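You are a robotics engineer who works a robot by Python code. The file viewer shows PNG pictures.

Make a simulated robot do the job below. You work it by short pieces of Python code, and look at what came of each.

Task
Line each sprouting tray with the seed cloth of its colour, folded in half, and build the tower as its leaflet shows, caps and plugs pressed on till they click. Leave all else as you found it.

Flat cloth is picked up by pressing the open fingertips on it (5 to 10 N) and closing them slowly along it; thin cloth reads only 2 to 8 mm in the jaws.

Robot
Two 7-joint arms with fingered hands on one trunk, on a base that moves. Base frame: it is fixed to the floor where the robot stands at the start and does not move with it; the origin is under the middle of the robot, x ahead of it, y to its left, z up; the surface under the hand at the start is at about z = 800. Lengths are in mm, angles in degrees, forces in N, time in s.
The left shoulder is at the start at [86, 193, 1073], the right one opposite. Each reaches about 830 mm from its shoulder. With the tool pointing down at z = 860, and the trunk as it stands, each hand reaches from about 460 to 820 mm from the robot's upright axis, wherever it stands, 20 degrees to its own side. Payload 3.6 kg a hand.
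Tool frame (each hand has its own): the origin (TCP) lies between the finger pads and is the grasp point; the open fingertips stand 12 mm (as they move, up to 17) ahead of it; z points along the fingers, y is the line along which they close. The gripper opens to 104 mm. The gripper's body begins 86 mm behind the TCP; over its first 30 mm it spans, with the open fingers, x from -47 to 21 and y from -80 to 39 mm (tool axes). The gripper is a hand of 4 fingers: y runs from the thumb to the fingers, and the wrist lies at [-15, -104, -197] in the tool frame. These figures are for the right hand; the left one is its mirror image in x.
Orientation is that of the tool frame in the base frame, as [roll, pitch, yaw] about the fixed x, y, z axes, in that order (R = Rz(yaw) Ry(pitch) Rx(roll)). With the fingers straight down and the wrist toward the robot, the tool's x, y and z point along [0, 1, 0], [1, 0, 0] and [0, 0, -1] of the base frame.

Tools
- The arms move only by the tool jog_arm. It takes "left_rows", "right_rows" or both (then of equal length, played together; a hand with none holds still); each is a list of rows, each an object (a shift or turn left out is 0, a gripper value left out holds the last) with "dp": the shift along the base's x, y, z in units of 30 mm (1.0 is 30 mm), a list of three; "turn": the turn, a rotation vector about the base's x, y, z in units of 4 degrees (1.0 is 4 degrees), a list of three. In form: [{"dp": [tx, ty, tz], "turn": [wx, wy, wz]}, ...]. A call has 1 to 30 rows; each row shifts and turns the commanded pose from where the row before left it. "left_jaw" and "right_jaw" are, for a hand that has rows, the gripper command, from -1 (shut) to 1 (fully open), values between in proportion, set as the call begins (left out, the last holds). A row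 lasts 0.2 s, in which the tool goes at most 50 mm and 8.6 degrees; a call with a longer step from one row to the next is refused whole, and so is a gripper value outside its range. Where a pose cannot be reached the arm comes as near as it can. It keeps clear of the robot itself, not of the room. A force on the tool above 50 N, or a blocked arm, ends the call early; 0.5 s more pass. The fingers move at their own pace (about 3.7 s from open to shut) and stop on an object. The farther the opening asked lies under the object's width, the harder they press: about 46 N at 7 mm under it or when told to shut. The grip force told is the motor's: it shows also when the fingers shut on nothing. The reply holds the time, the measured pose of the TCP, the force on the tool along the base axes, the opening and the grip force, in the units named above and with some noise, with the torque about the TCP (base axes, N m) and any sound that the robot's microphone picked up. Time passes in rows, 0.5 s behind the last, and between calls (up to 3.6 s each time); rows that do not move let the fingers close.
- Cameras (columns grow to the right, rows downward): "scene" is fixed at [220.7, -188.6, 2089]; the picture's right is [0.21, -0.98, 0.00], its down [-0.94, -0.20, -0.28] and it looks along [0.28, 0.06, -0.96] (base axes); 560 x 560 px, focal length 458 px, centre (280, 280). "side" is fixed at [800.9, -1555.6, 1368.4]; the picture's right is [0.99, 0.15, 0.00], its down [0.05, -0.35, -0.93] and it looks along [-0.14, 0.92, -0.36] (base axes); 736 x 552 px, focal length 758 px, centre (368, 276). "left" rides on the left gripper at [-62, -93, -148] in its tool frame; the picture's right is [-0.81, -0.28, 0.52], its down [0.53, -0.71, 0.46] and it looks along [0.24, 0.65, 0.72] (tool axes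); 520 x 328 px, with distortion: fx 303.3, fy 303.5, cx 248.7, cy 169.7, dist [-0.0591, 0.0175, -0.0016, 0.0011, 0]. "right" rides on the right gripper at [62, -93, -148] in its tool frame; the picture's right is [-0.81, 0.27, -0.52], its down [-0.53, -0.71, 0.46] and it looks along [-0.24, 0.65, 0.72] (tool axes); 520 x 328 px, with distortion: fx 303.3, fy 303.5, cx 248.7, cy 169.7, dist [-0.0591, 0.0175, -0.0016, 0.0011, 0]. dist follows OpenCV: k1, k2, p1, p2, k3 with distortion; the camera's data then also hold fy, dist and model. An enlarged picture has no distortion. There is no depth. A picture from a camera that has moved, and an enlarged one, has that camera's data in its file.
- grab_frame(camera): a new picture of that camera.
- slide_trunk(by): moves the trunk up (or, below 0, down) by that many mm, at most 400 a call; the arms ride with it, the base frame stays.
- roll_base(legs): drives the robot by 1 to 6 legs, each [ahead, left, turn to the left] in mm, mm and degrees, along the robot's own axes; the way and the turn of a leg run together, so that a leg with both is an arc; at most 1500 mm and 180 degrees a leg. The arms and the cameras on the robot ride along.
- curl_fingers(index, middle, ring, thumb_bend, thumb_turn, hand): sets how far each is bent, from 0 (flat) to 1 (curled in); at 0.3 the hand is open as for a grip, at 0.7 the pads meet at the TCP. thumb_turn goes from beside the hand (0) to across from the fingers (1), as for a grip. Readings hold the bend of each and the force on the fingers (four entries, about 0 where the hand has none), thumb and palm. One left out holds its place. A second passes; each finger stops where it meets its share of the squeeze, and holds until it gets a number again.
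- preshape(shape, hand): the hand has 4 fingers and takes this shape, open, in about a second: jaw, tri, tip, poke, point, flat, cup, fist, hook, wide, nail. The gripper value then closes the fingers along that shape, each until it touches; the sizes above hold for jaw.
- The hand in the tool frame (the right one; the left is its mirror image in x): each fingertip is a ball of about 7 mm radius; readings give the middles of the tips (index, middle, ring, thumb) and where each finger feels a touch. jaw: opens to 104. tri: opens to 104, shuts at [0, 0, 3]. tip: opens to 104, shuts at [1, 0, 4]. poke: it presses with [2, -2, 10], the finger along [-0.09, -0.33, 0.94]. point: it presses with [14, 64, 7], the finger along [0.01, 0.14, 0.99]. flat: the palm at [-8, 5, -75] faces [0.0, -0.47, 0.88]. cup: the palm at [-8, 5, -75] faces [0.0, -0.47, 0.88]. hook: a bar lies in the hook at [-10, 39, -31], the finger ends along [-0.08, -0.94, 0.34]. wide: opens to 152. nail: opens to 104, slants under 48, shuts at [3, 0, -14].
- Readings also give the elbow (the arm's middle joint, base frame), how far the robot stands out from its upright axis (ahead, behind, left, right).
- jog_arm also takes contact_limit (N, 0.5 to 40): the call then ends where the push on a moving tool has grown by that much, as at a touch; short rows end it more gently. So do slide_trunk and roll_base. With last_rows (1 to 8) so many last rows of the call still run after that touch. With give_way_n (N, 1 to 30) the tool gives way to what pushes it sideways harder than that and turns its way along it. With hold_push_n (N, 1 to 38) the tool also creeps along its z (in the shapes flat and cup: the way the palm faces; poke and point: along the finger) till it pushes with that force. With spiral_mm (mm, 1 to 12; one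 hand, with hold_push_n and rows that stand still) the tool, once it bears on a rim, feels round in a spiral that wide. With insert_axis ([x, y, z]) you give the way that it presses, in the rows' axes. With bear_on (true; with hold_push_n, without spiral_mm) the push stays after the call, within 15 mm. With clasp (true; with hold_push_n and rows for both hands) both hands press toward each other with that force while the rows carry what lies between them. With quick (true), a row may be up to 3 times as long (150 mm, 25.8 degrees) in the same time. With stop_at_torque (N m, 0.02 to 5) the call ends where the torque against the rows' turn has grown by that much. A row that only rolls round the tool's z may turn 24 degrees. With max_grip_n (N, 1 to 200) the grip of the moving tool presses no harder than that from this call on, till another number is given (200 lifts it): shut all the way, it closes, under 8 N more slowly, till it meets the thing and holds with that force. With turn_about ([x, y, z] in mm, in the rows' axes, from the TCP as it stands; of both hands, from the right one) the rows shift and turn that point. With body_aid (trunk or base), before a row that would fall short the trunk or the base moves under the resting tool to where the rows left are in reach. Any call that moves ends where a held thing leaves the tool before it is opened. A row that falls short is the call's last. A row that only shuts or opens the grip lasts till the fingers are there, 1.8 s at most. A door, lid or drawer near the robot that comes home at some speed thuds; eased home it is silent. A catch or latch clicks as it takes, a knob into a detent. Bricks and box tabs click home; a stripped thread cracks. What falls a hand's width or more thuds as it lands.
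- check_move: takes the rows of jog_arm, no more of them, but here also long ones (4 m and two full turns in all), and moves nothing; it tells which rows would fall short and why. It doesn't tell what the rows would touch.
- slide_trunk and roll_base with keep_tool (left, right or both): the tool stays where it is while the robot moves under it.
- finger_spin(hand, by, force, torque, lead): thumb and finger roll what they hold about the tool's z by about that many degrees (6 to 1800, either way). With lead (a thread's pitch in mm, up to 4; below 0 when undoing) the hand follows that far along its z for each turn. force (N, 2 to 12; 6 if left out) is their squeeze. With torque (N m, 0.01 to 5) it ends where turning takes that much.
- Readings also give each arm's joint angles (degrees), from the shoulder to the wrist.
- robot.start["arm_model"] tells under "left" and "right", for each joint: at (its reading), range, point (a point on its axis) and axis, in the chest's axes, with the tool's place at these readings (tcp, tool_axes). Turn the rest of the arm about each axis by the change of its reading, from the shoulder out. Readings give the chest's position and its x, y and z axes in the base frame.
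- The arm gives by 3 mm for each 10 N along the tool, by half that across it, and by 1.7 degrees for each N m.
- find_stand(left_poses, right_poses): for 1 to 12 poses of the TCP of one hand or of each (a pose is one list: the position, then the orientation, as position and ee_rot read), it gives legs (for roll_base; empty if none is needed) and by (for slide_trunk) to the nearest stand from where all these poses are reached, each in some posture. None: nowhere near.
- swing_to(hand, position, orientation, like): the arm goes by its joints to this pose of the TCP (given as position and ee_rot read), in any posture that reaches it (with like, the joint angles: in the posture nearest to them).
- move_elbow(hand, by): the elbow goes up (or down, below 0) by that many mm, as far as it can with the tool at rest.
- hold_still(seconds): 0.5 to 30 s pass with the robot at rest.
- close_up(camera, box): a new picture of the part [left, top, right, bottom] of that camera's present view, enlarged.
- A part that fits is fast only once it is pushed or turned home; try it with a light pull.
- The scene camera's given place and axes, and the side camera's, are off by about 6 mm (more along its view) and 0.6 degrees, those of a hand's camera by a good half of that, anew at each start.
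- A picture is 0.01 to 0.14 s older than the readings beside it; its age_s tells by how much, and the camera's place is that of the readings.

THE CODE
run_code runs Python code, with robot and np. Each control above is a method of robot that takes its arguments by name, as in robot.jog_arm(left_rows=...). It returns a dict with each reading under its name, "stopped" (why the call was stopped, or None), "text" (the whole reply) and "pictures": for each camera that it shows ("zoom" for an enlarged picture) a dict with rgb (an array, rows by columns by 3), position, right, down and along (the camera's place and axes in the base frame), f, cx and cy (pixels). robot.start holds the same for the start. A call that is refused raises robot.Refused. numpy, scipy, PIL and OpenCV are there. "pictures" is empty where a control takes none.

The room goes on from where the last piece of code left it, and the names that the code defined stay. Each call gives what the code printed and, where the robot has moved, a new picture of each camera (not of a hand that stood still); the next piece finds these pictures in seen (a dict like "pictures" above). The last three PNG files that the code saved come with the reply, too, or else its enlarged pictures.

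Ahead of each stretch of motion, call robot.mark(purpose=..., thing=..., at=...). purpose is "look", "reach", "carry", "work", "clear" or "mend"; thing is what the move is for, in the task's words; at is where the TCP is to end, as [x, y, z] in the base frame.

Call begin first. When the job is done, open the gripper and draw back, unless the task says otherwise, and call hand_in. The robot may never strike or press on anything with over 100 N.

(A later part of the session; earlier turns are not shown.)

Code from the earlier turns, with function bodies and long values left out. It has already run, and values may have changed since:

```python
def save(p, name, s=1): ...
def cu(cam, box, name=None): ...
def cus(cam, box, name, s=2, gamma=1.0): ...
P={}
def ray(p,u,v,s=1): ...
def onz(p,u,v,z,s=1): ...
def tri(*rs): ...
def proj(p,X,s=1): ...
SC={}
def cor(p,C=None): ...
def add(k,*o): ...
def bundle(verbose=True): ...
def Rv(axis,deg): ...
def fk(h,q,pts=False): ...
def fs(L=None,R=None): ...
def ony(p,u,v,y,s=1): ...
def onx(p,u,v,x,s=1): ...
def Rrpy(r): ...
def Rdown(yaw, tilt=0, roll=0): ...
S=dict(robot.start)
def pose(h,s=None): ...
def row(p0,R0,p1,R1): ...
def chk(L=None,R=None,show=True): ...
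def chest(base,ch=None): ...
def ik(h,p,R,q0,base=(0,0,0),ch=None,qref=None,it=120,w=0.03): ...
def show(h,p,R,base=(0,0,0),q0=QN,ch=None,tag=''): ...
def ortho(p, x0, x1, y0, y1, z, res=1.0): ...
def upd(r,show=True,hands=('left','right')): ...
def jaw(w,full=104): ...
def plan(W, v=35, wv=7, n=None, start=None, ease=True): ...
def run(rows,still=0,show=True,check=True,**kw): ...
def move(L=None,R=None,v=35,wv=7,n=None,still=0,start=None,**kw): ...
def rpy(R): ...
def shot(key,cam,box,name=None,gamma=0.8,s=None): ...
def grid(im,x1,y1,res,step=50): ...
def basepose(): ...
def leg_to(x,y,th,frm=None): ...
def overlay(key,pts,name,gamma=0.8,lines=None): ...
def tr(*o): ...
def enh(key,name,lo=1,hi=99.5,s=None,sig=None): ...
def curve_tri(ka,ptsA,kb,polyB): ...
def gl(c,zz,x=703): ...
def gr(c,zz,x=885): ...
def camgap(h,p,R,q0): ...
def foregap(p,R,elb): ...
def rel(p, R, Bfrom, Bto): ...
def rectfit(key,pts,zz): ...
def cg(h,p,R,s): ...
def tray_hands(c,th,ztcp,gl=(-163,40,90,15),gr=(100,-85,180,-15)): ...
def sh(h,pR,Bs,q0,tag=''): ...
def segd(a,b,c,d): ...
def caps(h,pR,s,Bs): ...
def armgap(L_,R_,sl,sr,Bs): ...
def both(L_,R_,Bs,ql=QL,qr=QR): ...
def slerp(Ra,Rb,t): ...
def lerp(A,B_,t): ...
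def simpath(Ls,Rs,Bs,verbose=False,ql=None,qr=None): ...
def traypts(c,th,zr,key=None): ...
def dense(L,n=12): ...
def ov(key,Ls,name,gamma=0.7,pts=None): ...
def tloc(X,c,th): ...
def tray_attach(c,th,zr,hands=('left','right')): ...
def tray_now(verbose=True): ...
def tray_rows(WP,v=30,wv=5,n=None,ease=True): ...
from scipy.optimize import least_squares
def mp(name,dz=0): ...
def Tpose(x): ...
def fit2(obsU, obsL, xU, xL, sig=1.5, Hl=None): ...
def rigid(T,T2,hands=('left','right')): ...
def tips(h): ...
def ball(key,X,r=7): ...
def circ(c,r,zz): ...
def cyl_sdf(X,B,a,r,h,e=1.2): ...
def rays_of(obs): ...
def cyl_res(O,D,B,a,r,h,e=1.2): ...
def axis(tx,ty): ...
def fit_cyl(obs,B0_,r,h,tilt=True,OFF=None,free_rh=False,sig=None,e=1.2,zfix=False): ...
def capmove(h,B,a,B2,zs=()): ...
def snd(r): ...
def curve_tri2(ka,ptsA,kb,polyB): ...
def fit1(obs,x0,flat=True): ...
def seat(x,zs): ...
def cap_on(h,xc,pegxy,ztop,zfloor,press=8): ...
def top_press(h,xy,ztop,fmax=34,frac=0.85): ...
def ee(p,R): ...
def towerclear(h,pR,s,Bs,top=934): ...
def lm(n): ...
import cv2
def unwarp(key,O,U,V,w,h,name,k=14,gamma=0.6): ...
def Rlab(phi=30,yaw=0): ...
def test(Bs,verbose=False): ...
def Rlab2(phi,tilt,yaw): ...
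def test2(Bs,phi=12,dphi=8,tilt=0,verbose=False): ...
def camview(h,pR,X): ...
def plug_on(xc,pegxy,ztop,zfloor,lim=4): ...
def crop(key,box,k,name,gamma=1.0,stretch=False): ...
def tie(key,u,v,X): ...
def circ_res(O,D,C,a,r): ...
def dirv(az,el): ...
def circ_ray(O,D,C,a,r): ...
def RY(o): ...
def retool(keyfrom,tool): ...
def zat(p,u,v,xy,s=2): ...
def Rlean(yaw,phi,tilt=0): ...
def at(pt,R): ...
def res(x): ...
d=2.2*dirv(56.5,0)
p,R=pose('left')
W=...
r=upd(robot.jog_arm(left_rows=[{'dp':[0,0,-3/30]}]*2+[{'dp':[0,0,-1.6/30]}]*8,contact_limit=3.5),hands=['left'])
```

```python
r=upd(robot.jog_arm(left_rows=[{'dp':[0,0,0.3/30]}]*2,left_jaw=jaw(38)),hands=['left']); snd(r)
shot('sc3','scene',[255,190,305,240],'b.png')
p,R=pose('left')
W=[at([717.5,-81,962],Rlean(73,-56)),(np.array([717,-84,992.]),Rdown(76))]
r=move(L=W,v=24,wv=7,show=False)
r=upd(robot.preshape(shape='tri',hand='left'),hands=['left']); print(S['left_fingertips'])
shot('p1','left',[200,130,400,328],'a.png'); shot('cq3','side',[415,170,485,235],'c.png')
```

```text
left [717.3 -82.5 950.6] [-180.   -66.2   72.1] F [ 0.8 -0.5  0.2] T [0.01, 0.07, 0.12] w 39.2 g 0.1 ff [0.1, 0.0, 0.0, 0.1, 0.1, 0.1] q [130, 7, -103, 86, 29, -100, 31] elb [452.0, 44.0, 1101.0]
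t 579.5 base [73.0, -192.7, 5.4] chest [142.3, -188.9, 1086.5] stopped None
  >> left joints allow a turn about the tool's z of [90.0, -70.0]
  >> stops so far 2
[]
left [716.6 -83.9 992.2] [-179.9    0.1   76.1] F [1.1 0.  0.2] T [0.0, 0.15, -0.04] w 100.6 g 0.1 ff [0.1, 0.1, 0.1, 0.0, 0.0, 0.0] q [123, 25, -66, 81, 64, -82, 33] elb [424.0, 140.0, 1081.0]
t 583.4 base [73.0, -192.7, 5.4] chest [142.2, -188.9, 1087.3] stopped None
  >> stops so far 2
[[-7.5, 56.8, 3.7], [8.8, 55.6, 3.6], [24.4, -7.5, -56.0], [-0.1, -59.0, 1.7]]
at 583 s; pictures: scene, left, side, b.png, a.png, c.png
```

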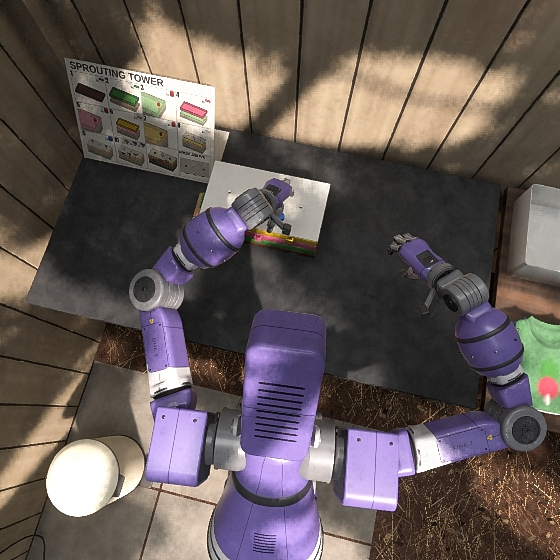

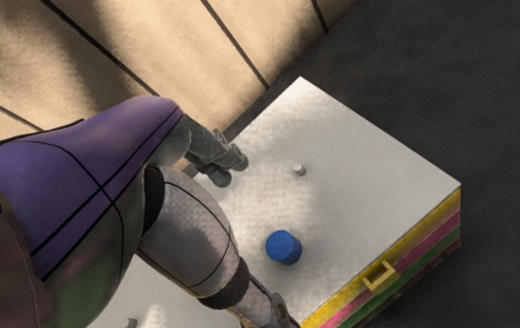

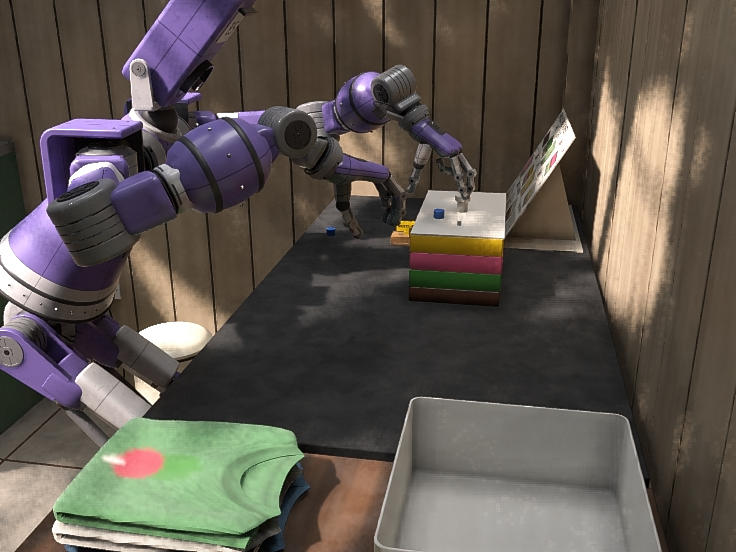

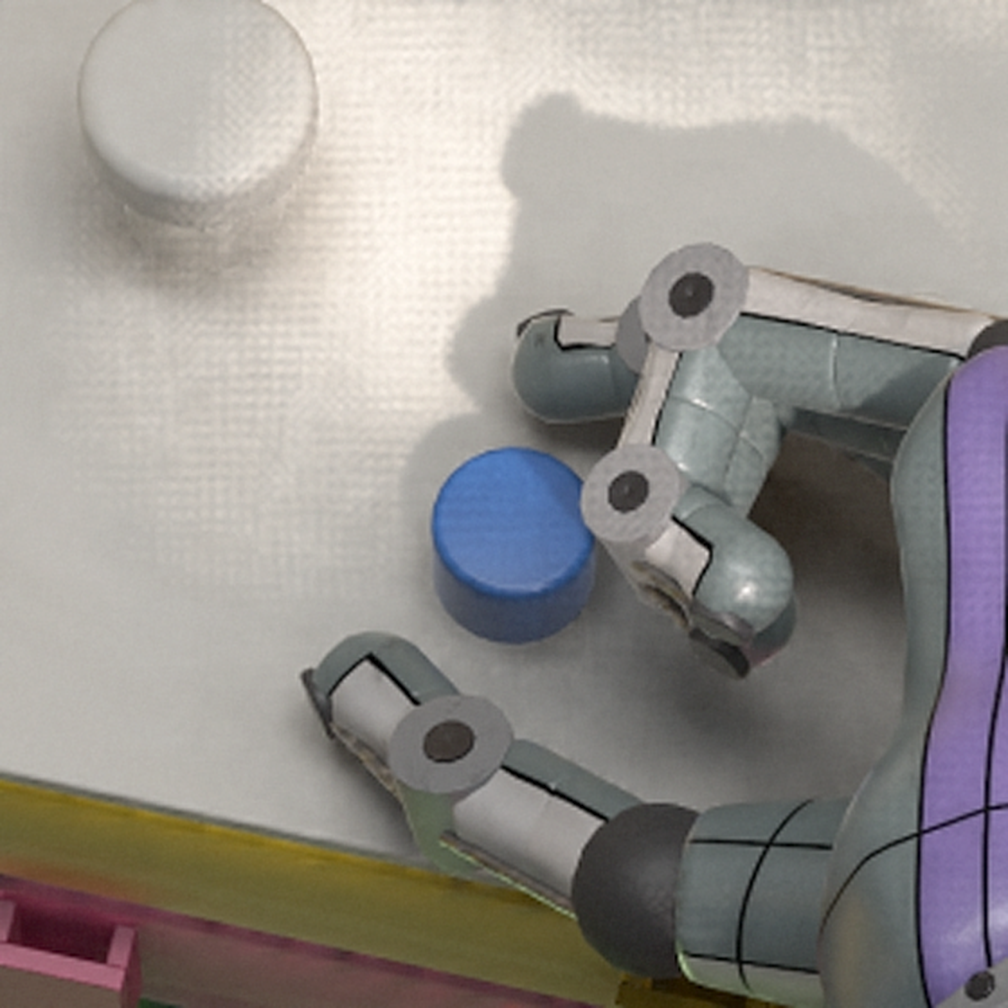

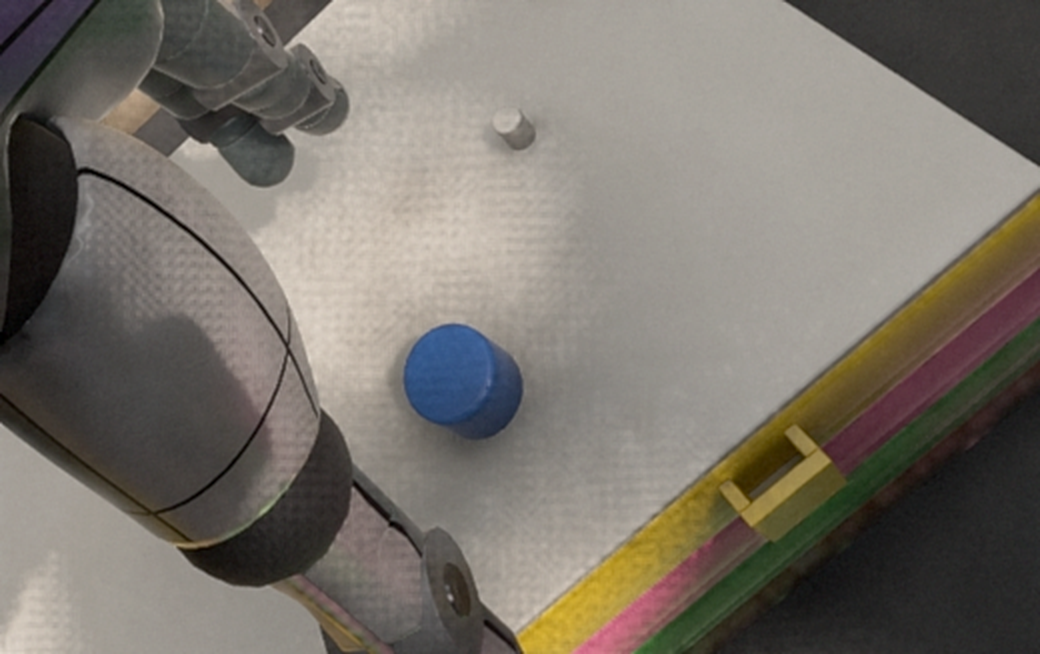

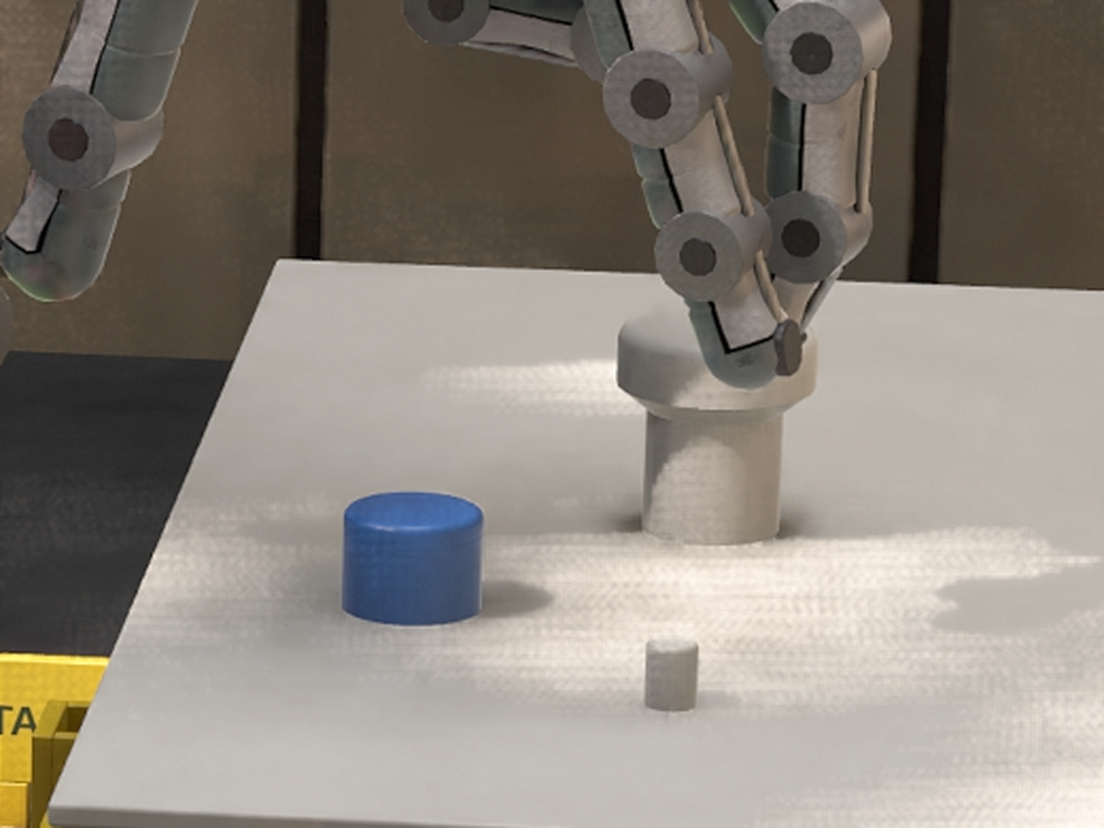

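```python
shot('r1','right',[90,15,190,85],'a.png'); shot('p2','left',[265,150,325,275],'b.png'); shot('cq3','side',[428,198,468,230],'c.png')
```

```text
at 583 s; pictures: a.png, b.png, c.png
```

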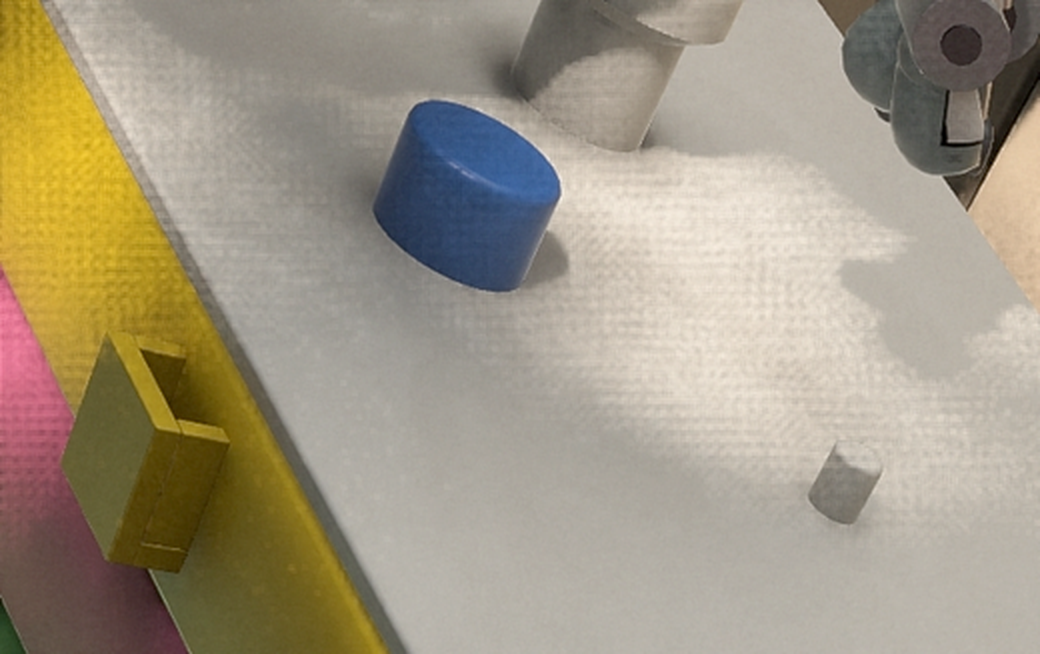

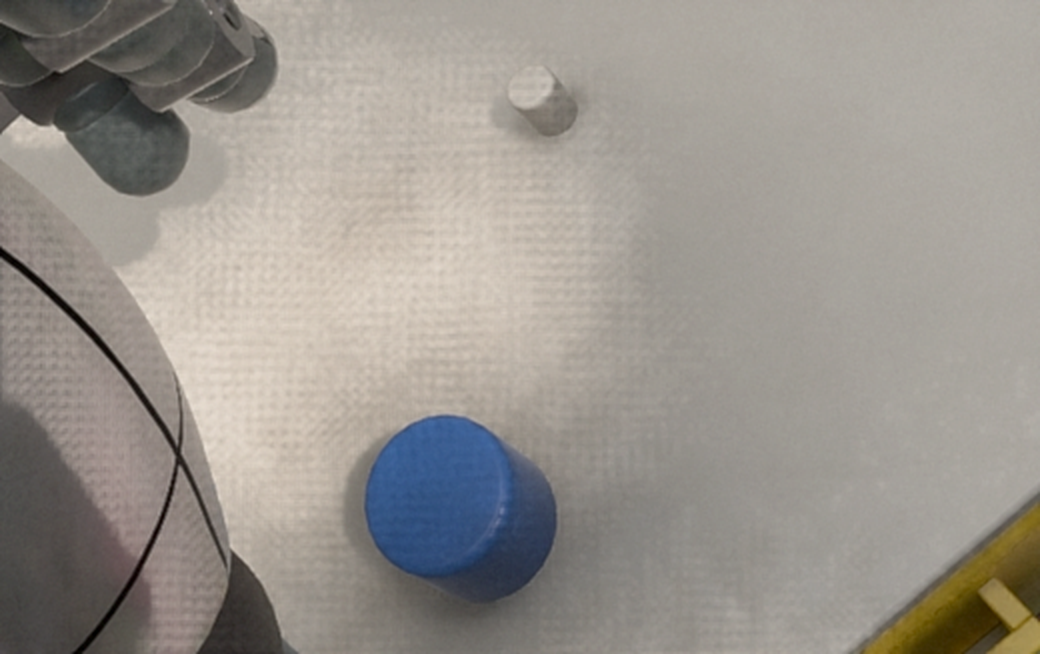

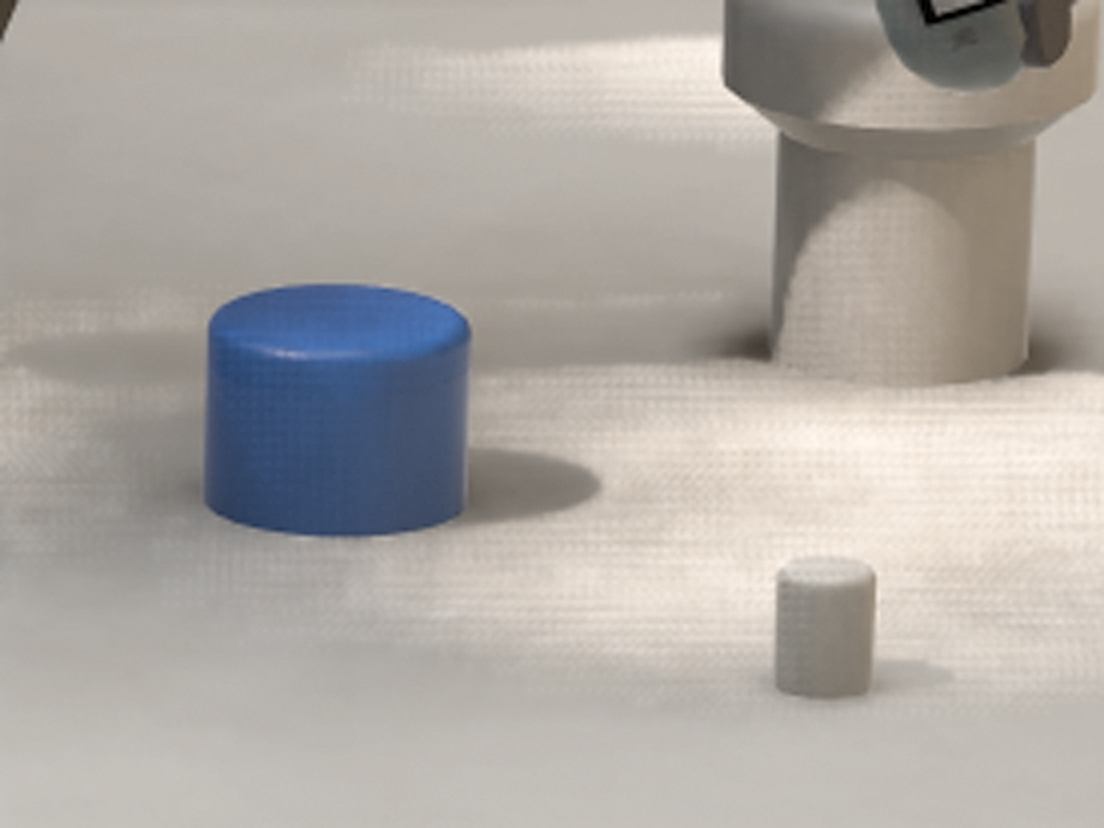

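```python
def cyl_sdf(X,B,a,r,h,e=1.2):
    d=X-B; t=d@a; rho=np.linalg.norm(d-t[...,None]*a,axis=-1); ee=np.where(t>h/2,e,0.05)
    q=np.stack([rho-(r-ee),np.abs(t-h/2)-(h/2-ee)],-1)
    return np.minimum(q.max(-1),0)+np.linalg.norm(np.maximum(q,0),axis=-1)-ee
def cyl_res(O,D,B,a,r,h,e=1.2):
    t0=((B+a*h/2-O)*D).sum(1); tt=np.linspace(-18,18,721)
    return cyl_sdf(O[:,None]+(t0[:,None]+tt)[...,None]*D[:,None],B,a,r,h,e).min(1)
def outline(key,seed,kind='blue',n=40,thr=None,show=None):
    s=SC[key]; im=P[key]['rgb'].astype(float); 
    sc=(im[...,2]-im[...,0])/(im.sum(2)+30)
    sc=cv2.GaussianBlur(cv2.resize(sc,None,fx=s,fy=s,interpolation=cv2.INTER_CUBIC),(0,0),1.0)
    ref=sc[int(seed[1]),int(seed[0])]; m=(sc>(thr or ref*0.45)).astype('u1')
    _,lab=cv2.connectedComponents(m); m=(lab==lab[int(seed[1]),int(seed[0])]).astype('u1')
    c=max(cv2.findContours(m,cv2.RETR_EXTERNAL,cv2.CHAIN_APPROX_NONE)[0],key=len)[:,0]+0.5
    hull=cv2.convexHull(c.astype('f4'))[:,0]; dist=np.array([abs(cv2.pointPolygonTest(hull,(float(a),float(b)),True)) for a,b in c])
    c=c[dist<1.5]; c=c[np.linspace(0,len(c)-1,n).astype(int)]
    return [tuple(x) for x in c]
oP={'r1':outline('r1',(460,220)),'p2':outline('p2',(440,490)),'cq3':outline('cq3',(330,440))}
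oG={'r1':[(808,494),(822,468),(835,445),(848,439),(868,446),(882,466),(870,493),(855,519),(843,523),(822,513)],
    'p2':[(509,92),(518,74),(538,65),(552,72),(565,87),(577,110),(570,127),(553,136),(538,130),(522,113)],
    'cq3':[(777,575),(776,630),(775,684),(795,694),(825,697),(855,694),(872,685),(874,630),(876,576),(855,560),(826,556),(797,560)]}
keys=['p2','r1','cq3']; RP_=rays_of(oP); RG_=rays_of(oG); up=np.array([0,0,1.])
def res(x):
    off=np.vstack([np.zeros(3),x[9:].reshape(2,3)]); out=[]
    for (O,D,C),B,r,h,e in ((RP_,np.array([x[0],x[1],x[4]]),x[5],x[6],1.2),(RG_,np.array([x[2],x[3],x[4]]),x[7],x[8],0.8)):
        out.append(cyl_res(O+off[[keys.index(k) for k in C]],D,B,up,r,h,e))
    return np.concatenate(out+[x[9:]*0.15,[(x[4]-936.8)*0.2]])
s=least_squares(res,[718,-82,759.5,-132,936.8,11.1,15.6,4,10,0,0,0,0,0,-2],loss='soft_l1',f_scale=0.2,diff_step=None,x_scale=1.0); XJ=s.x
print('plug',XJ[:2],'peg',XJ[2:4],'lid z',XJ[4],'r,h',XJ[5:9],'off',XJ[9:].reshape(2,3),'rms',s.fun[:-7].std())
```

```text
plug [716.61 -84.27] peg [ 759.33 -132.48] lid z 938.8259018293016 r,h [10.6  15.92  3.83 10.12] off [[-1.61 -1.54  1.37]
 [ 0.12  0.12 -0.19]] rms 0.17360298458728726
at 583 s; pictures: none, as the robot has not moved
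```

```python
robot.mark(purpose='mend',thing='blue plug: grip it anew with three fingers',at=[717,-85.3,953.3])
r=move(L=[(np.array([717.2,-85.2,953.3]),Rdown(76))],n=11,left_jaw=jaw(32),show=False); print(pose('left')[0],S['left_wrist_force'],S['left_fingertips'],S['left_width'])
shot('g1','left',[200,170,330,310],'a.png')
r=upd(robot.jog_arm(left_rows=[{'dp':[0,0,0]}]*6,left_jaw=-1,max_grip_n=24),hands=['left']); print(S['left_fingertips'])
shot('g2','left',[200,170,330,310],'a.png'); shot('cq3','side',[420,190,470,230],'c.png'); shot('r1','right',[90,15,190,85],'b.png')
```

```text
[717.6 -85.1 953.4] [1.0, 0.0, 0.3] [[-9.3, 22.6, 4.0], [9.4, 23.9, 4.2], [25.0, -7.0, -55.9], [0.0, -23.2, 2.8]] 32.2
left [717.6 -85.2 953.4] [-179.9    0.1   76.1] F [0.8 0.  0.2] T [0.01, 0.12, -0.02] w 13.0 g 24.1 ff [10.5, 13.6, 0.0, 0.0, 20.5, 0.1] q [119, 27, -68, 83, 62, -78, 35] elb [421.0, 145.0, 1062.0]
t 588.6 base [73.0, -192.7, 5.4] chest [142.3, -188.9, 1086.9] stopped None
  >> left_mean force [0.84, 0.03, 0.29]
  >> left_touch [[-6.9, 9.7, 2.6], [5.4, 8.9, 4.0], None, [-2.1, -9.9, 2.5]]
  >> right_mean force [0.16, -0.55, -0.54]
  >> left joints allow a turn about the tool's z of [80.0, -100.0]
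  >> stops so far 2
[[-8.5, 13.6, 3.5], [8.6, 11.9, 4.0], [24.2, -4.6, -66.1], [-1.0, -14.4, 2.9]]
at 589 s; pictures: scene, left, side, a.png, c.png, b.png
```

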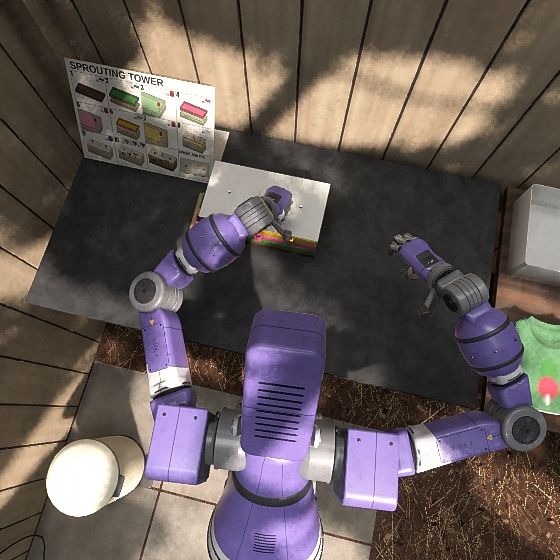

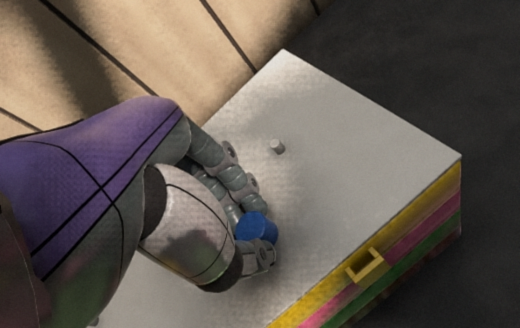

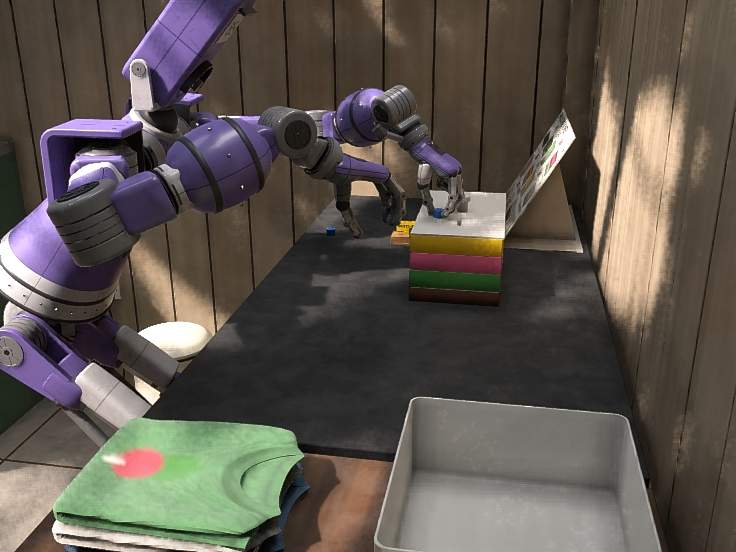

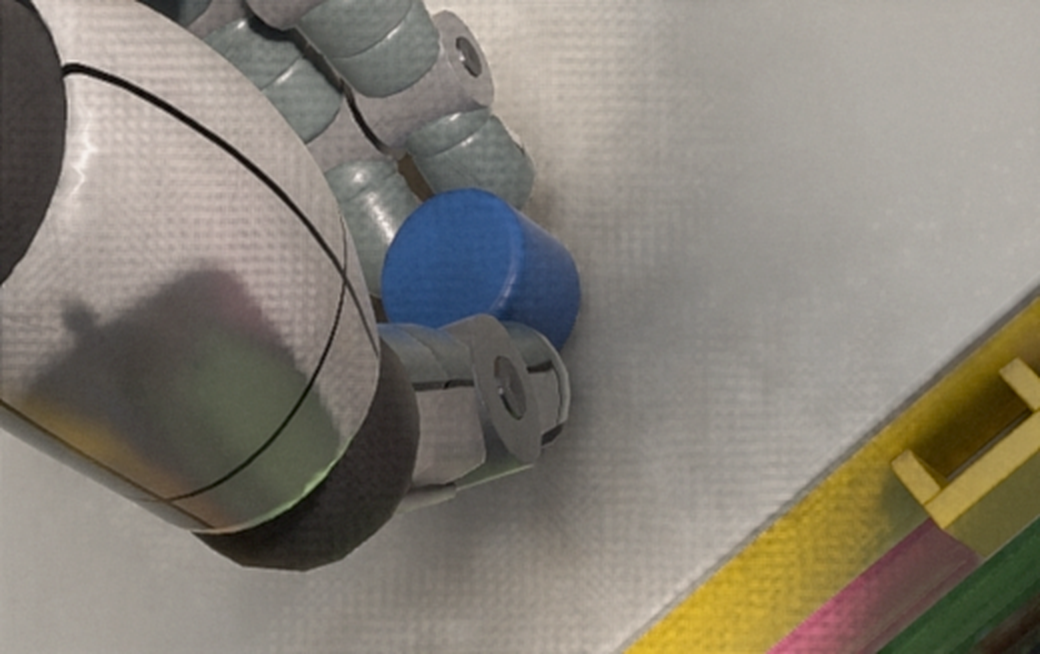

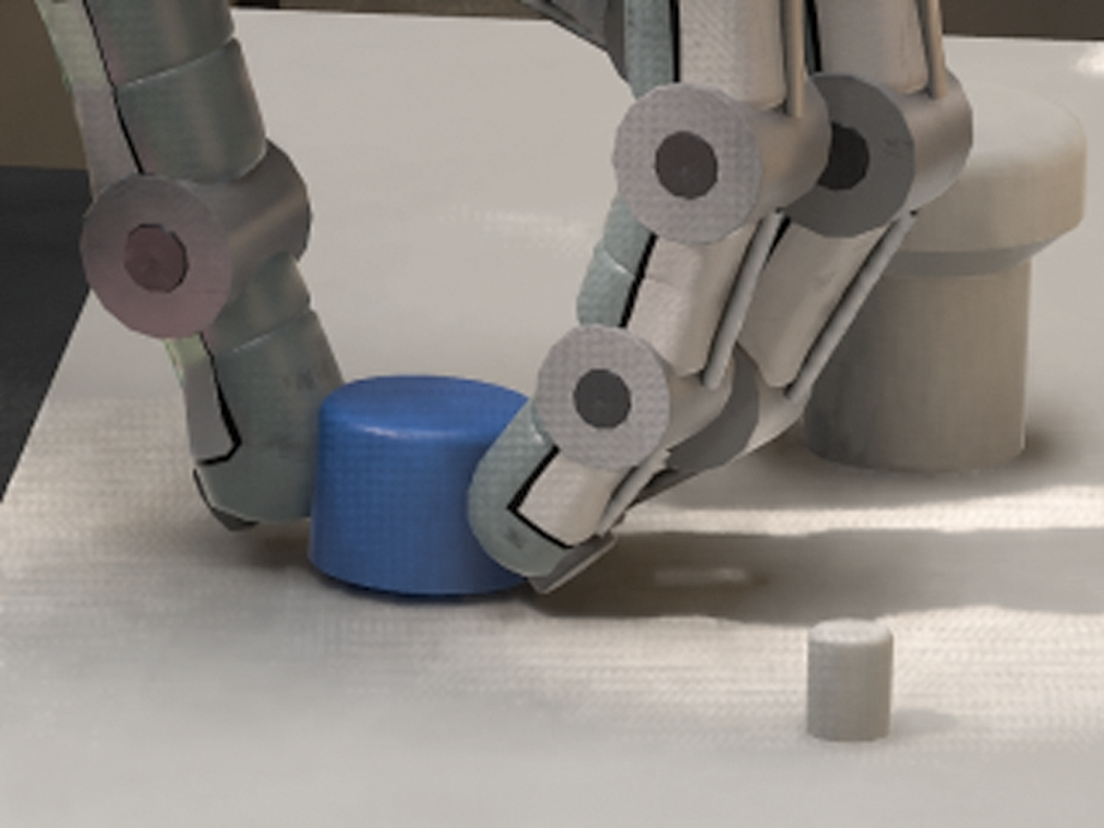

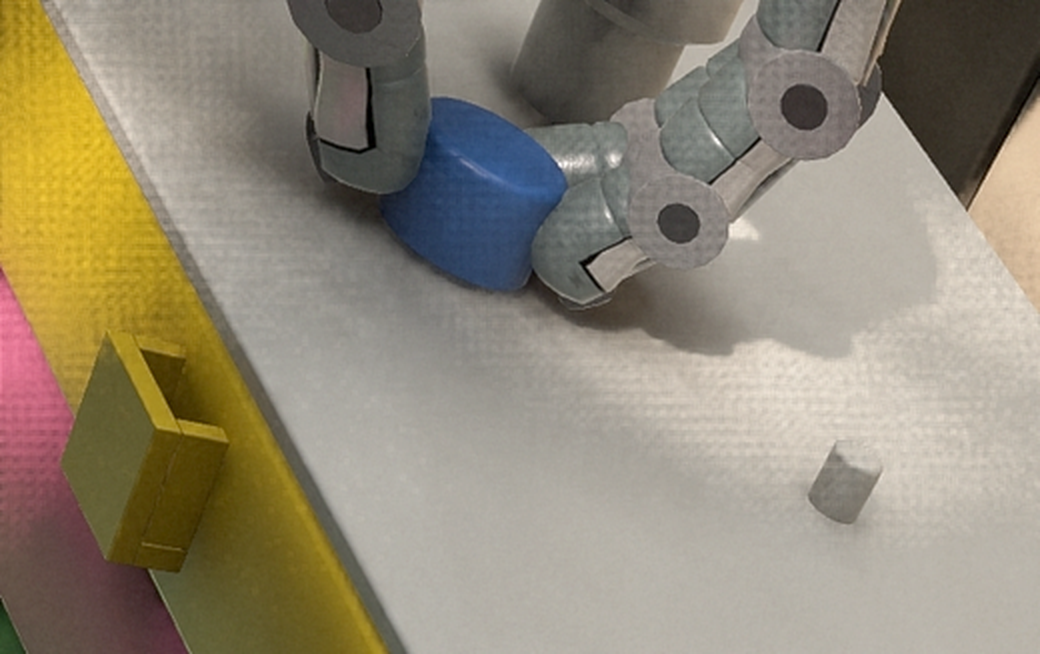

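```python
robot.mark(purpose='carry',thing="blue plug onto the lid's right peg",at=[759.5,-133.4,953.4])
p,R=pose('left'); ZSEAT=p[2]
W=[(p+[2,-2,14],R),(p+[30,-35,21],R),(p+[41.9,-48.2,15.5],R)]
r=move(L=W,v=14); print(S['left_fingertips'])
shot('l2','left',[200,170,330,310],'a.png'); shot('cq','side',[440,200,480,230],'b.png'); shot('r1','right',[150,35,210,80],'c.png')
```

```text
left [ 759.5 -133.9  968.5] [179.8  -0.2  76.1] F [0.6 0.  0.3] T [0.01, 0.11, -0.03] w 13.0 g 24.1 ff [11.0, 11.0, 0.1, 0.0, 21.6, 0.0] q [123, 14, -69, 66, 61, -76, 30] elb [446.0, 79.0, 1079.0]
t 590.7 base [73.0, -192.7, 5.4] chest [142.3, -188.9, 1086.9] stopped None
  >> left_touch [[-7.7, 10.6, 3.2], [7.3, 8.6, 3.3], None, [-1.1, -9.3, 1.9]]
  >> left joints allow a turn about the tool's z of [50.0, -70.0]
  >> stops so far 2
[[-8.4, 14.3, 3.0], [10.6, 12.4, 4.0], [24.2, -4.6, -66.1], [-0.4, -13.9, 1.5]]
at 591 s; pictures: scene, left, side, a.png, b.png, c.png
```

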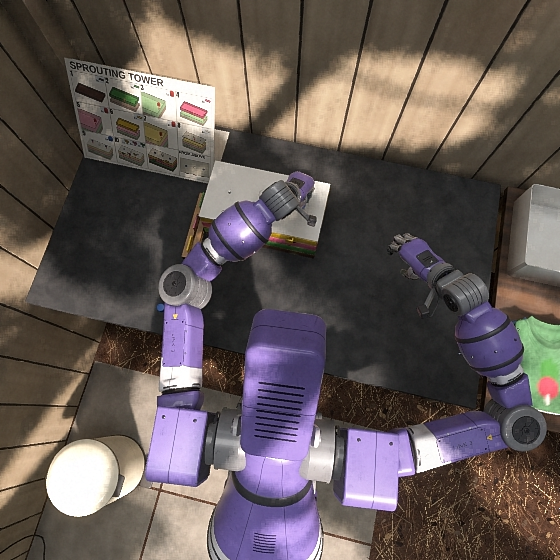

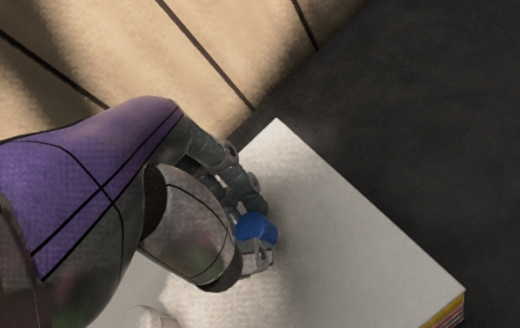

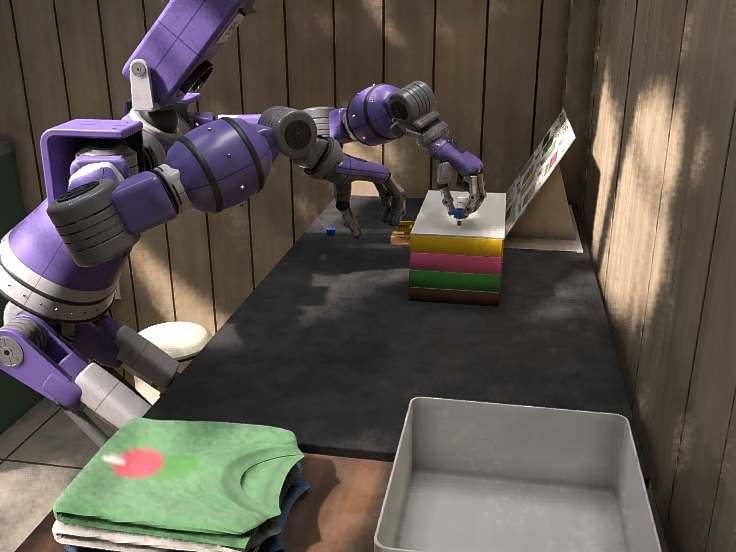

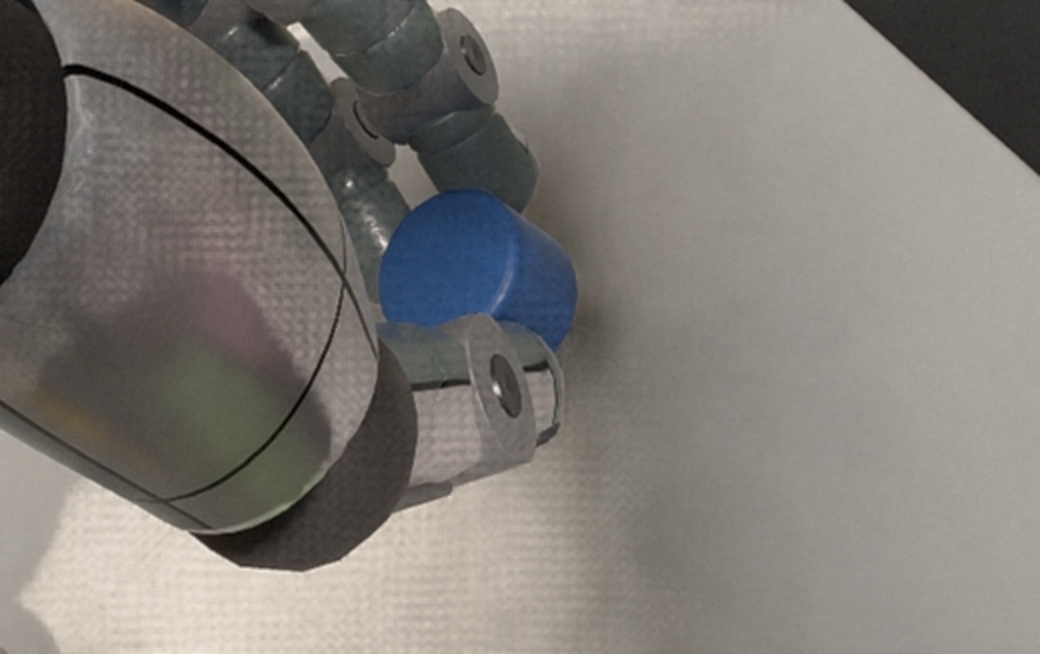

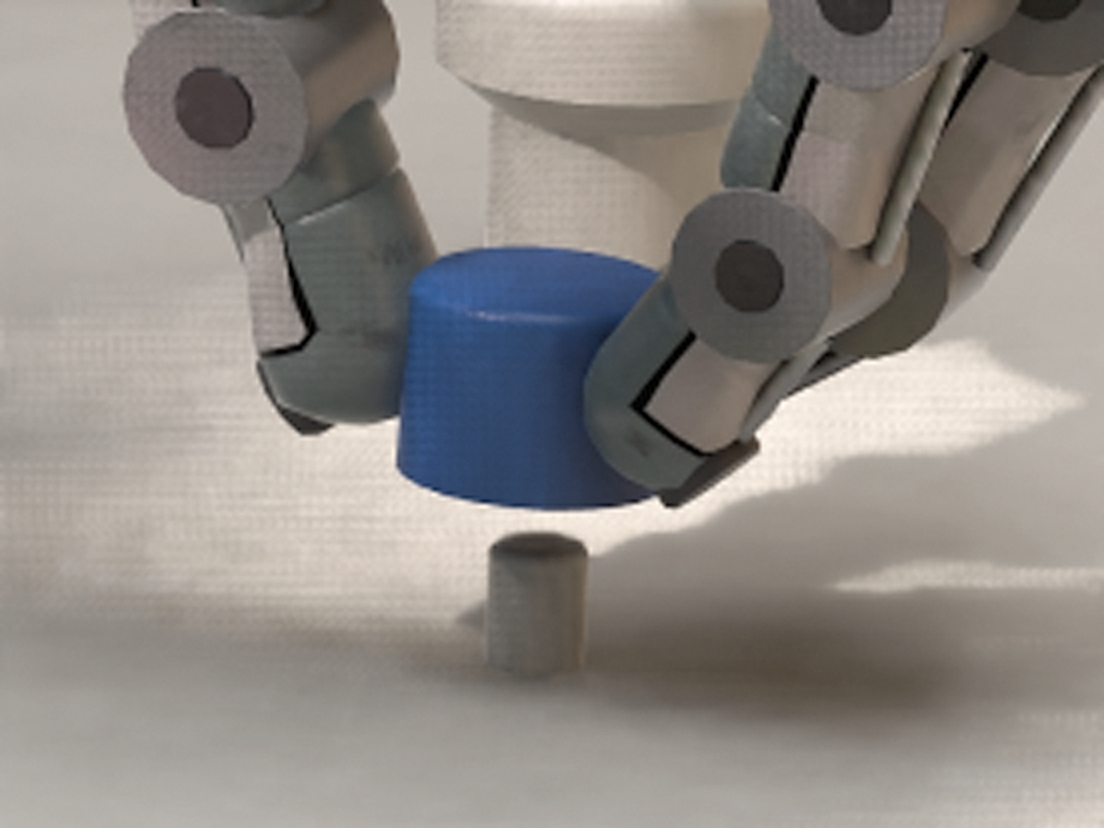

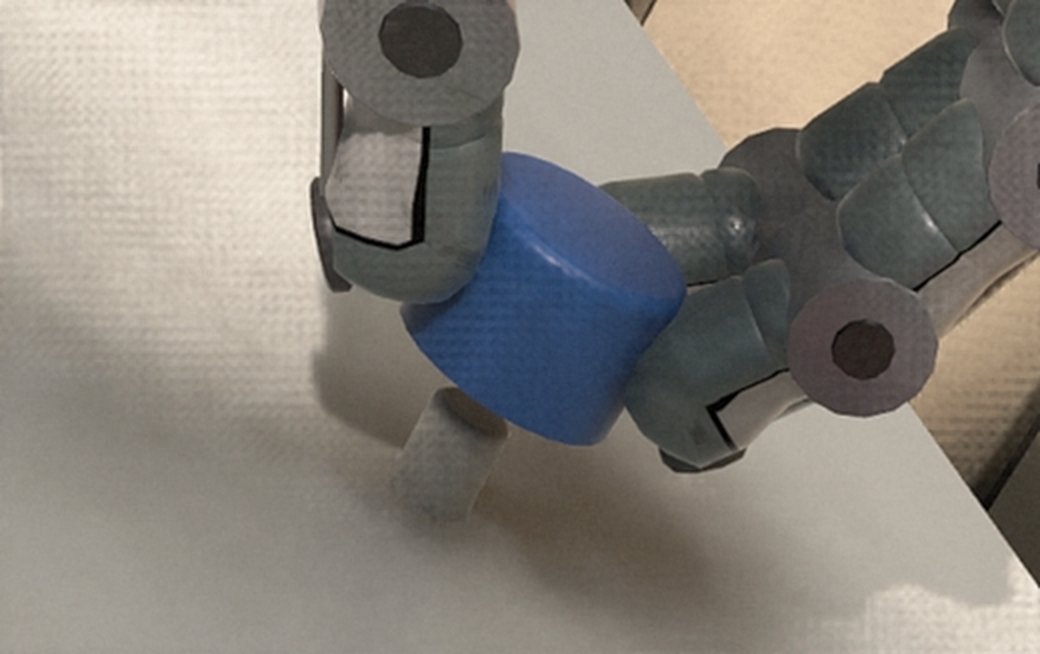

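```python
OFJ={'r1':XJ[9:12],'cq':XJ[12:15],'l2':np.zeros(3)}
xg=fit_cyl({'cq':[(489,550),(488,600),(487,655),(505,536),(540,532),(572,537),(587,552),(585,610),(583,665)],'r1':[(400,456),(420,420),(438,392),(509,430),(490,468),(472,505)]},np.array([759.3,-132.5,938.8]),3.95,10.1,tilt=False,OFF=OFJ,e=0.8,zfix=True)
oc={'cq':[(412,290),(425,267),(465,251),(515,246),(570,250),(620,259),(655,270),(399,430),(397,466),(420,484),(470,500),(530,509),(590,509),(650,498)],
    'r1':[(507,152),(540,158),(580,178),(620,206),(660,243),(685,285),(681,308),(620,412),(604,438),(585,445),(545,438),(500,417),(455,384),(420,347),(401,315)],
    'l2':[(379,280),(388,244),(415,210),(445,193),(475,189),(500,201),(540,229),(570,258),(577,295),(570,328)]}
xc=fit_cyl(oc,np.array([759.3,-132.5,954]),11.05,15.9,OFF=OFJ,sig=0.4,free_rh=True)
xc2=fit_cyl({k:oc[k] for k in ('cq','r1')},np.array([759.3,-132.5,954]),11.05,15.9,OFF=OFJ,free_rh=True)
```

```text
B [ 759.33 -132.57  938.8 ] tilt [-0. -0.] r,h 3.95 10.1 rms 0.08 
B [ 758.45 -133.96  955.21] tilt [2.5 0.7] r,h 10.93 16.04 rms 0.07 {'cq': [-0.2, -0.0, -0.0], 'r1': [-0.1, 0.1, -0.2], 'l2': [0.4, -0.0, 0.2]}
B [ 758.75 -133.82  955.32] tilt [2.1 0.2] r,h 10.97 15.9 rms 0.08
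at 591 s; pictures: none, as the robot has not moved
```

```python
B=np.array([758.65,-133.85,955.3]); W=capmove('left',B,axis(2.2,0.4),(759.33,-132.55),(951,))
dz=pose('left')[0][2]-B[2]
r=move(L=W,n=3,show=False); print(pose('left')[0],'wanted',W[-1][0],S['left_wrist_force'])
shot('l2','left',[200,170,330,310],'a.png'); shot('cq','side',[440,200,480,230],'b.png'); shot('r1','right',[150,35,210,80],'c.png')
```

```text
[ 760.  -132.5  964.1] wanted [ 759.67 -132.69  964.22] [0.5, -0.3, 0.1]
at 592 s; pictures: scene, left, side, a.png, b.png, c.png
```

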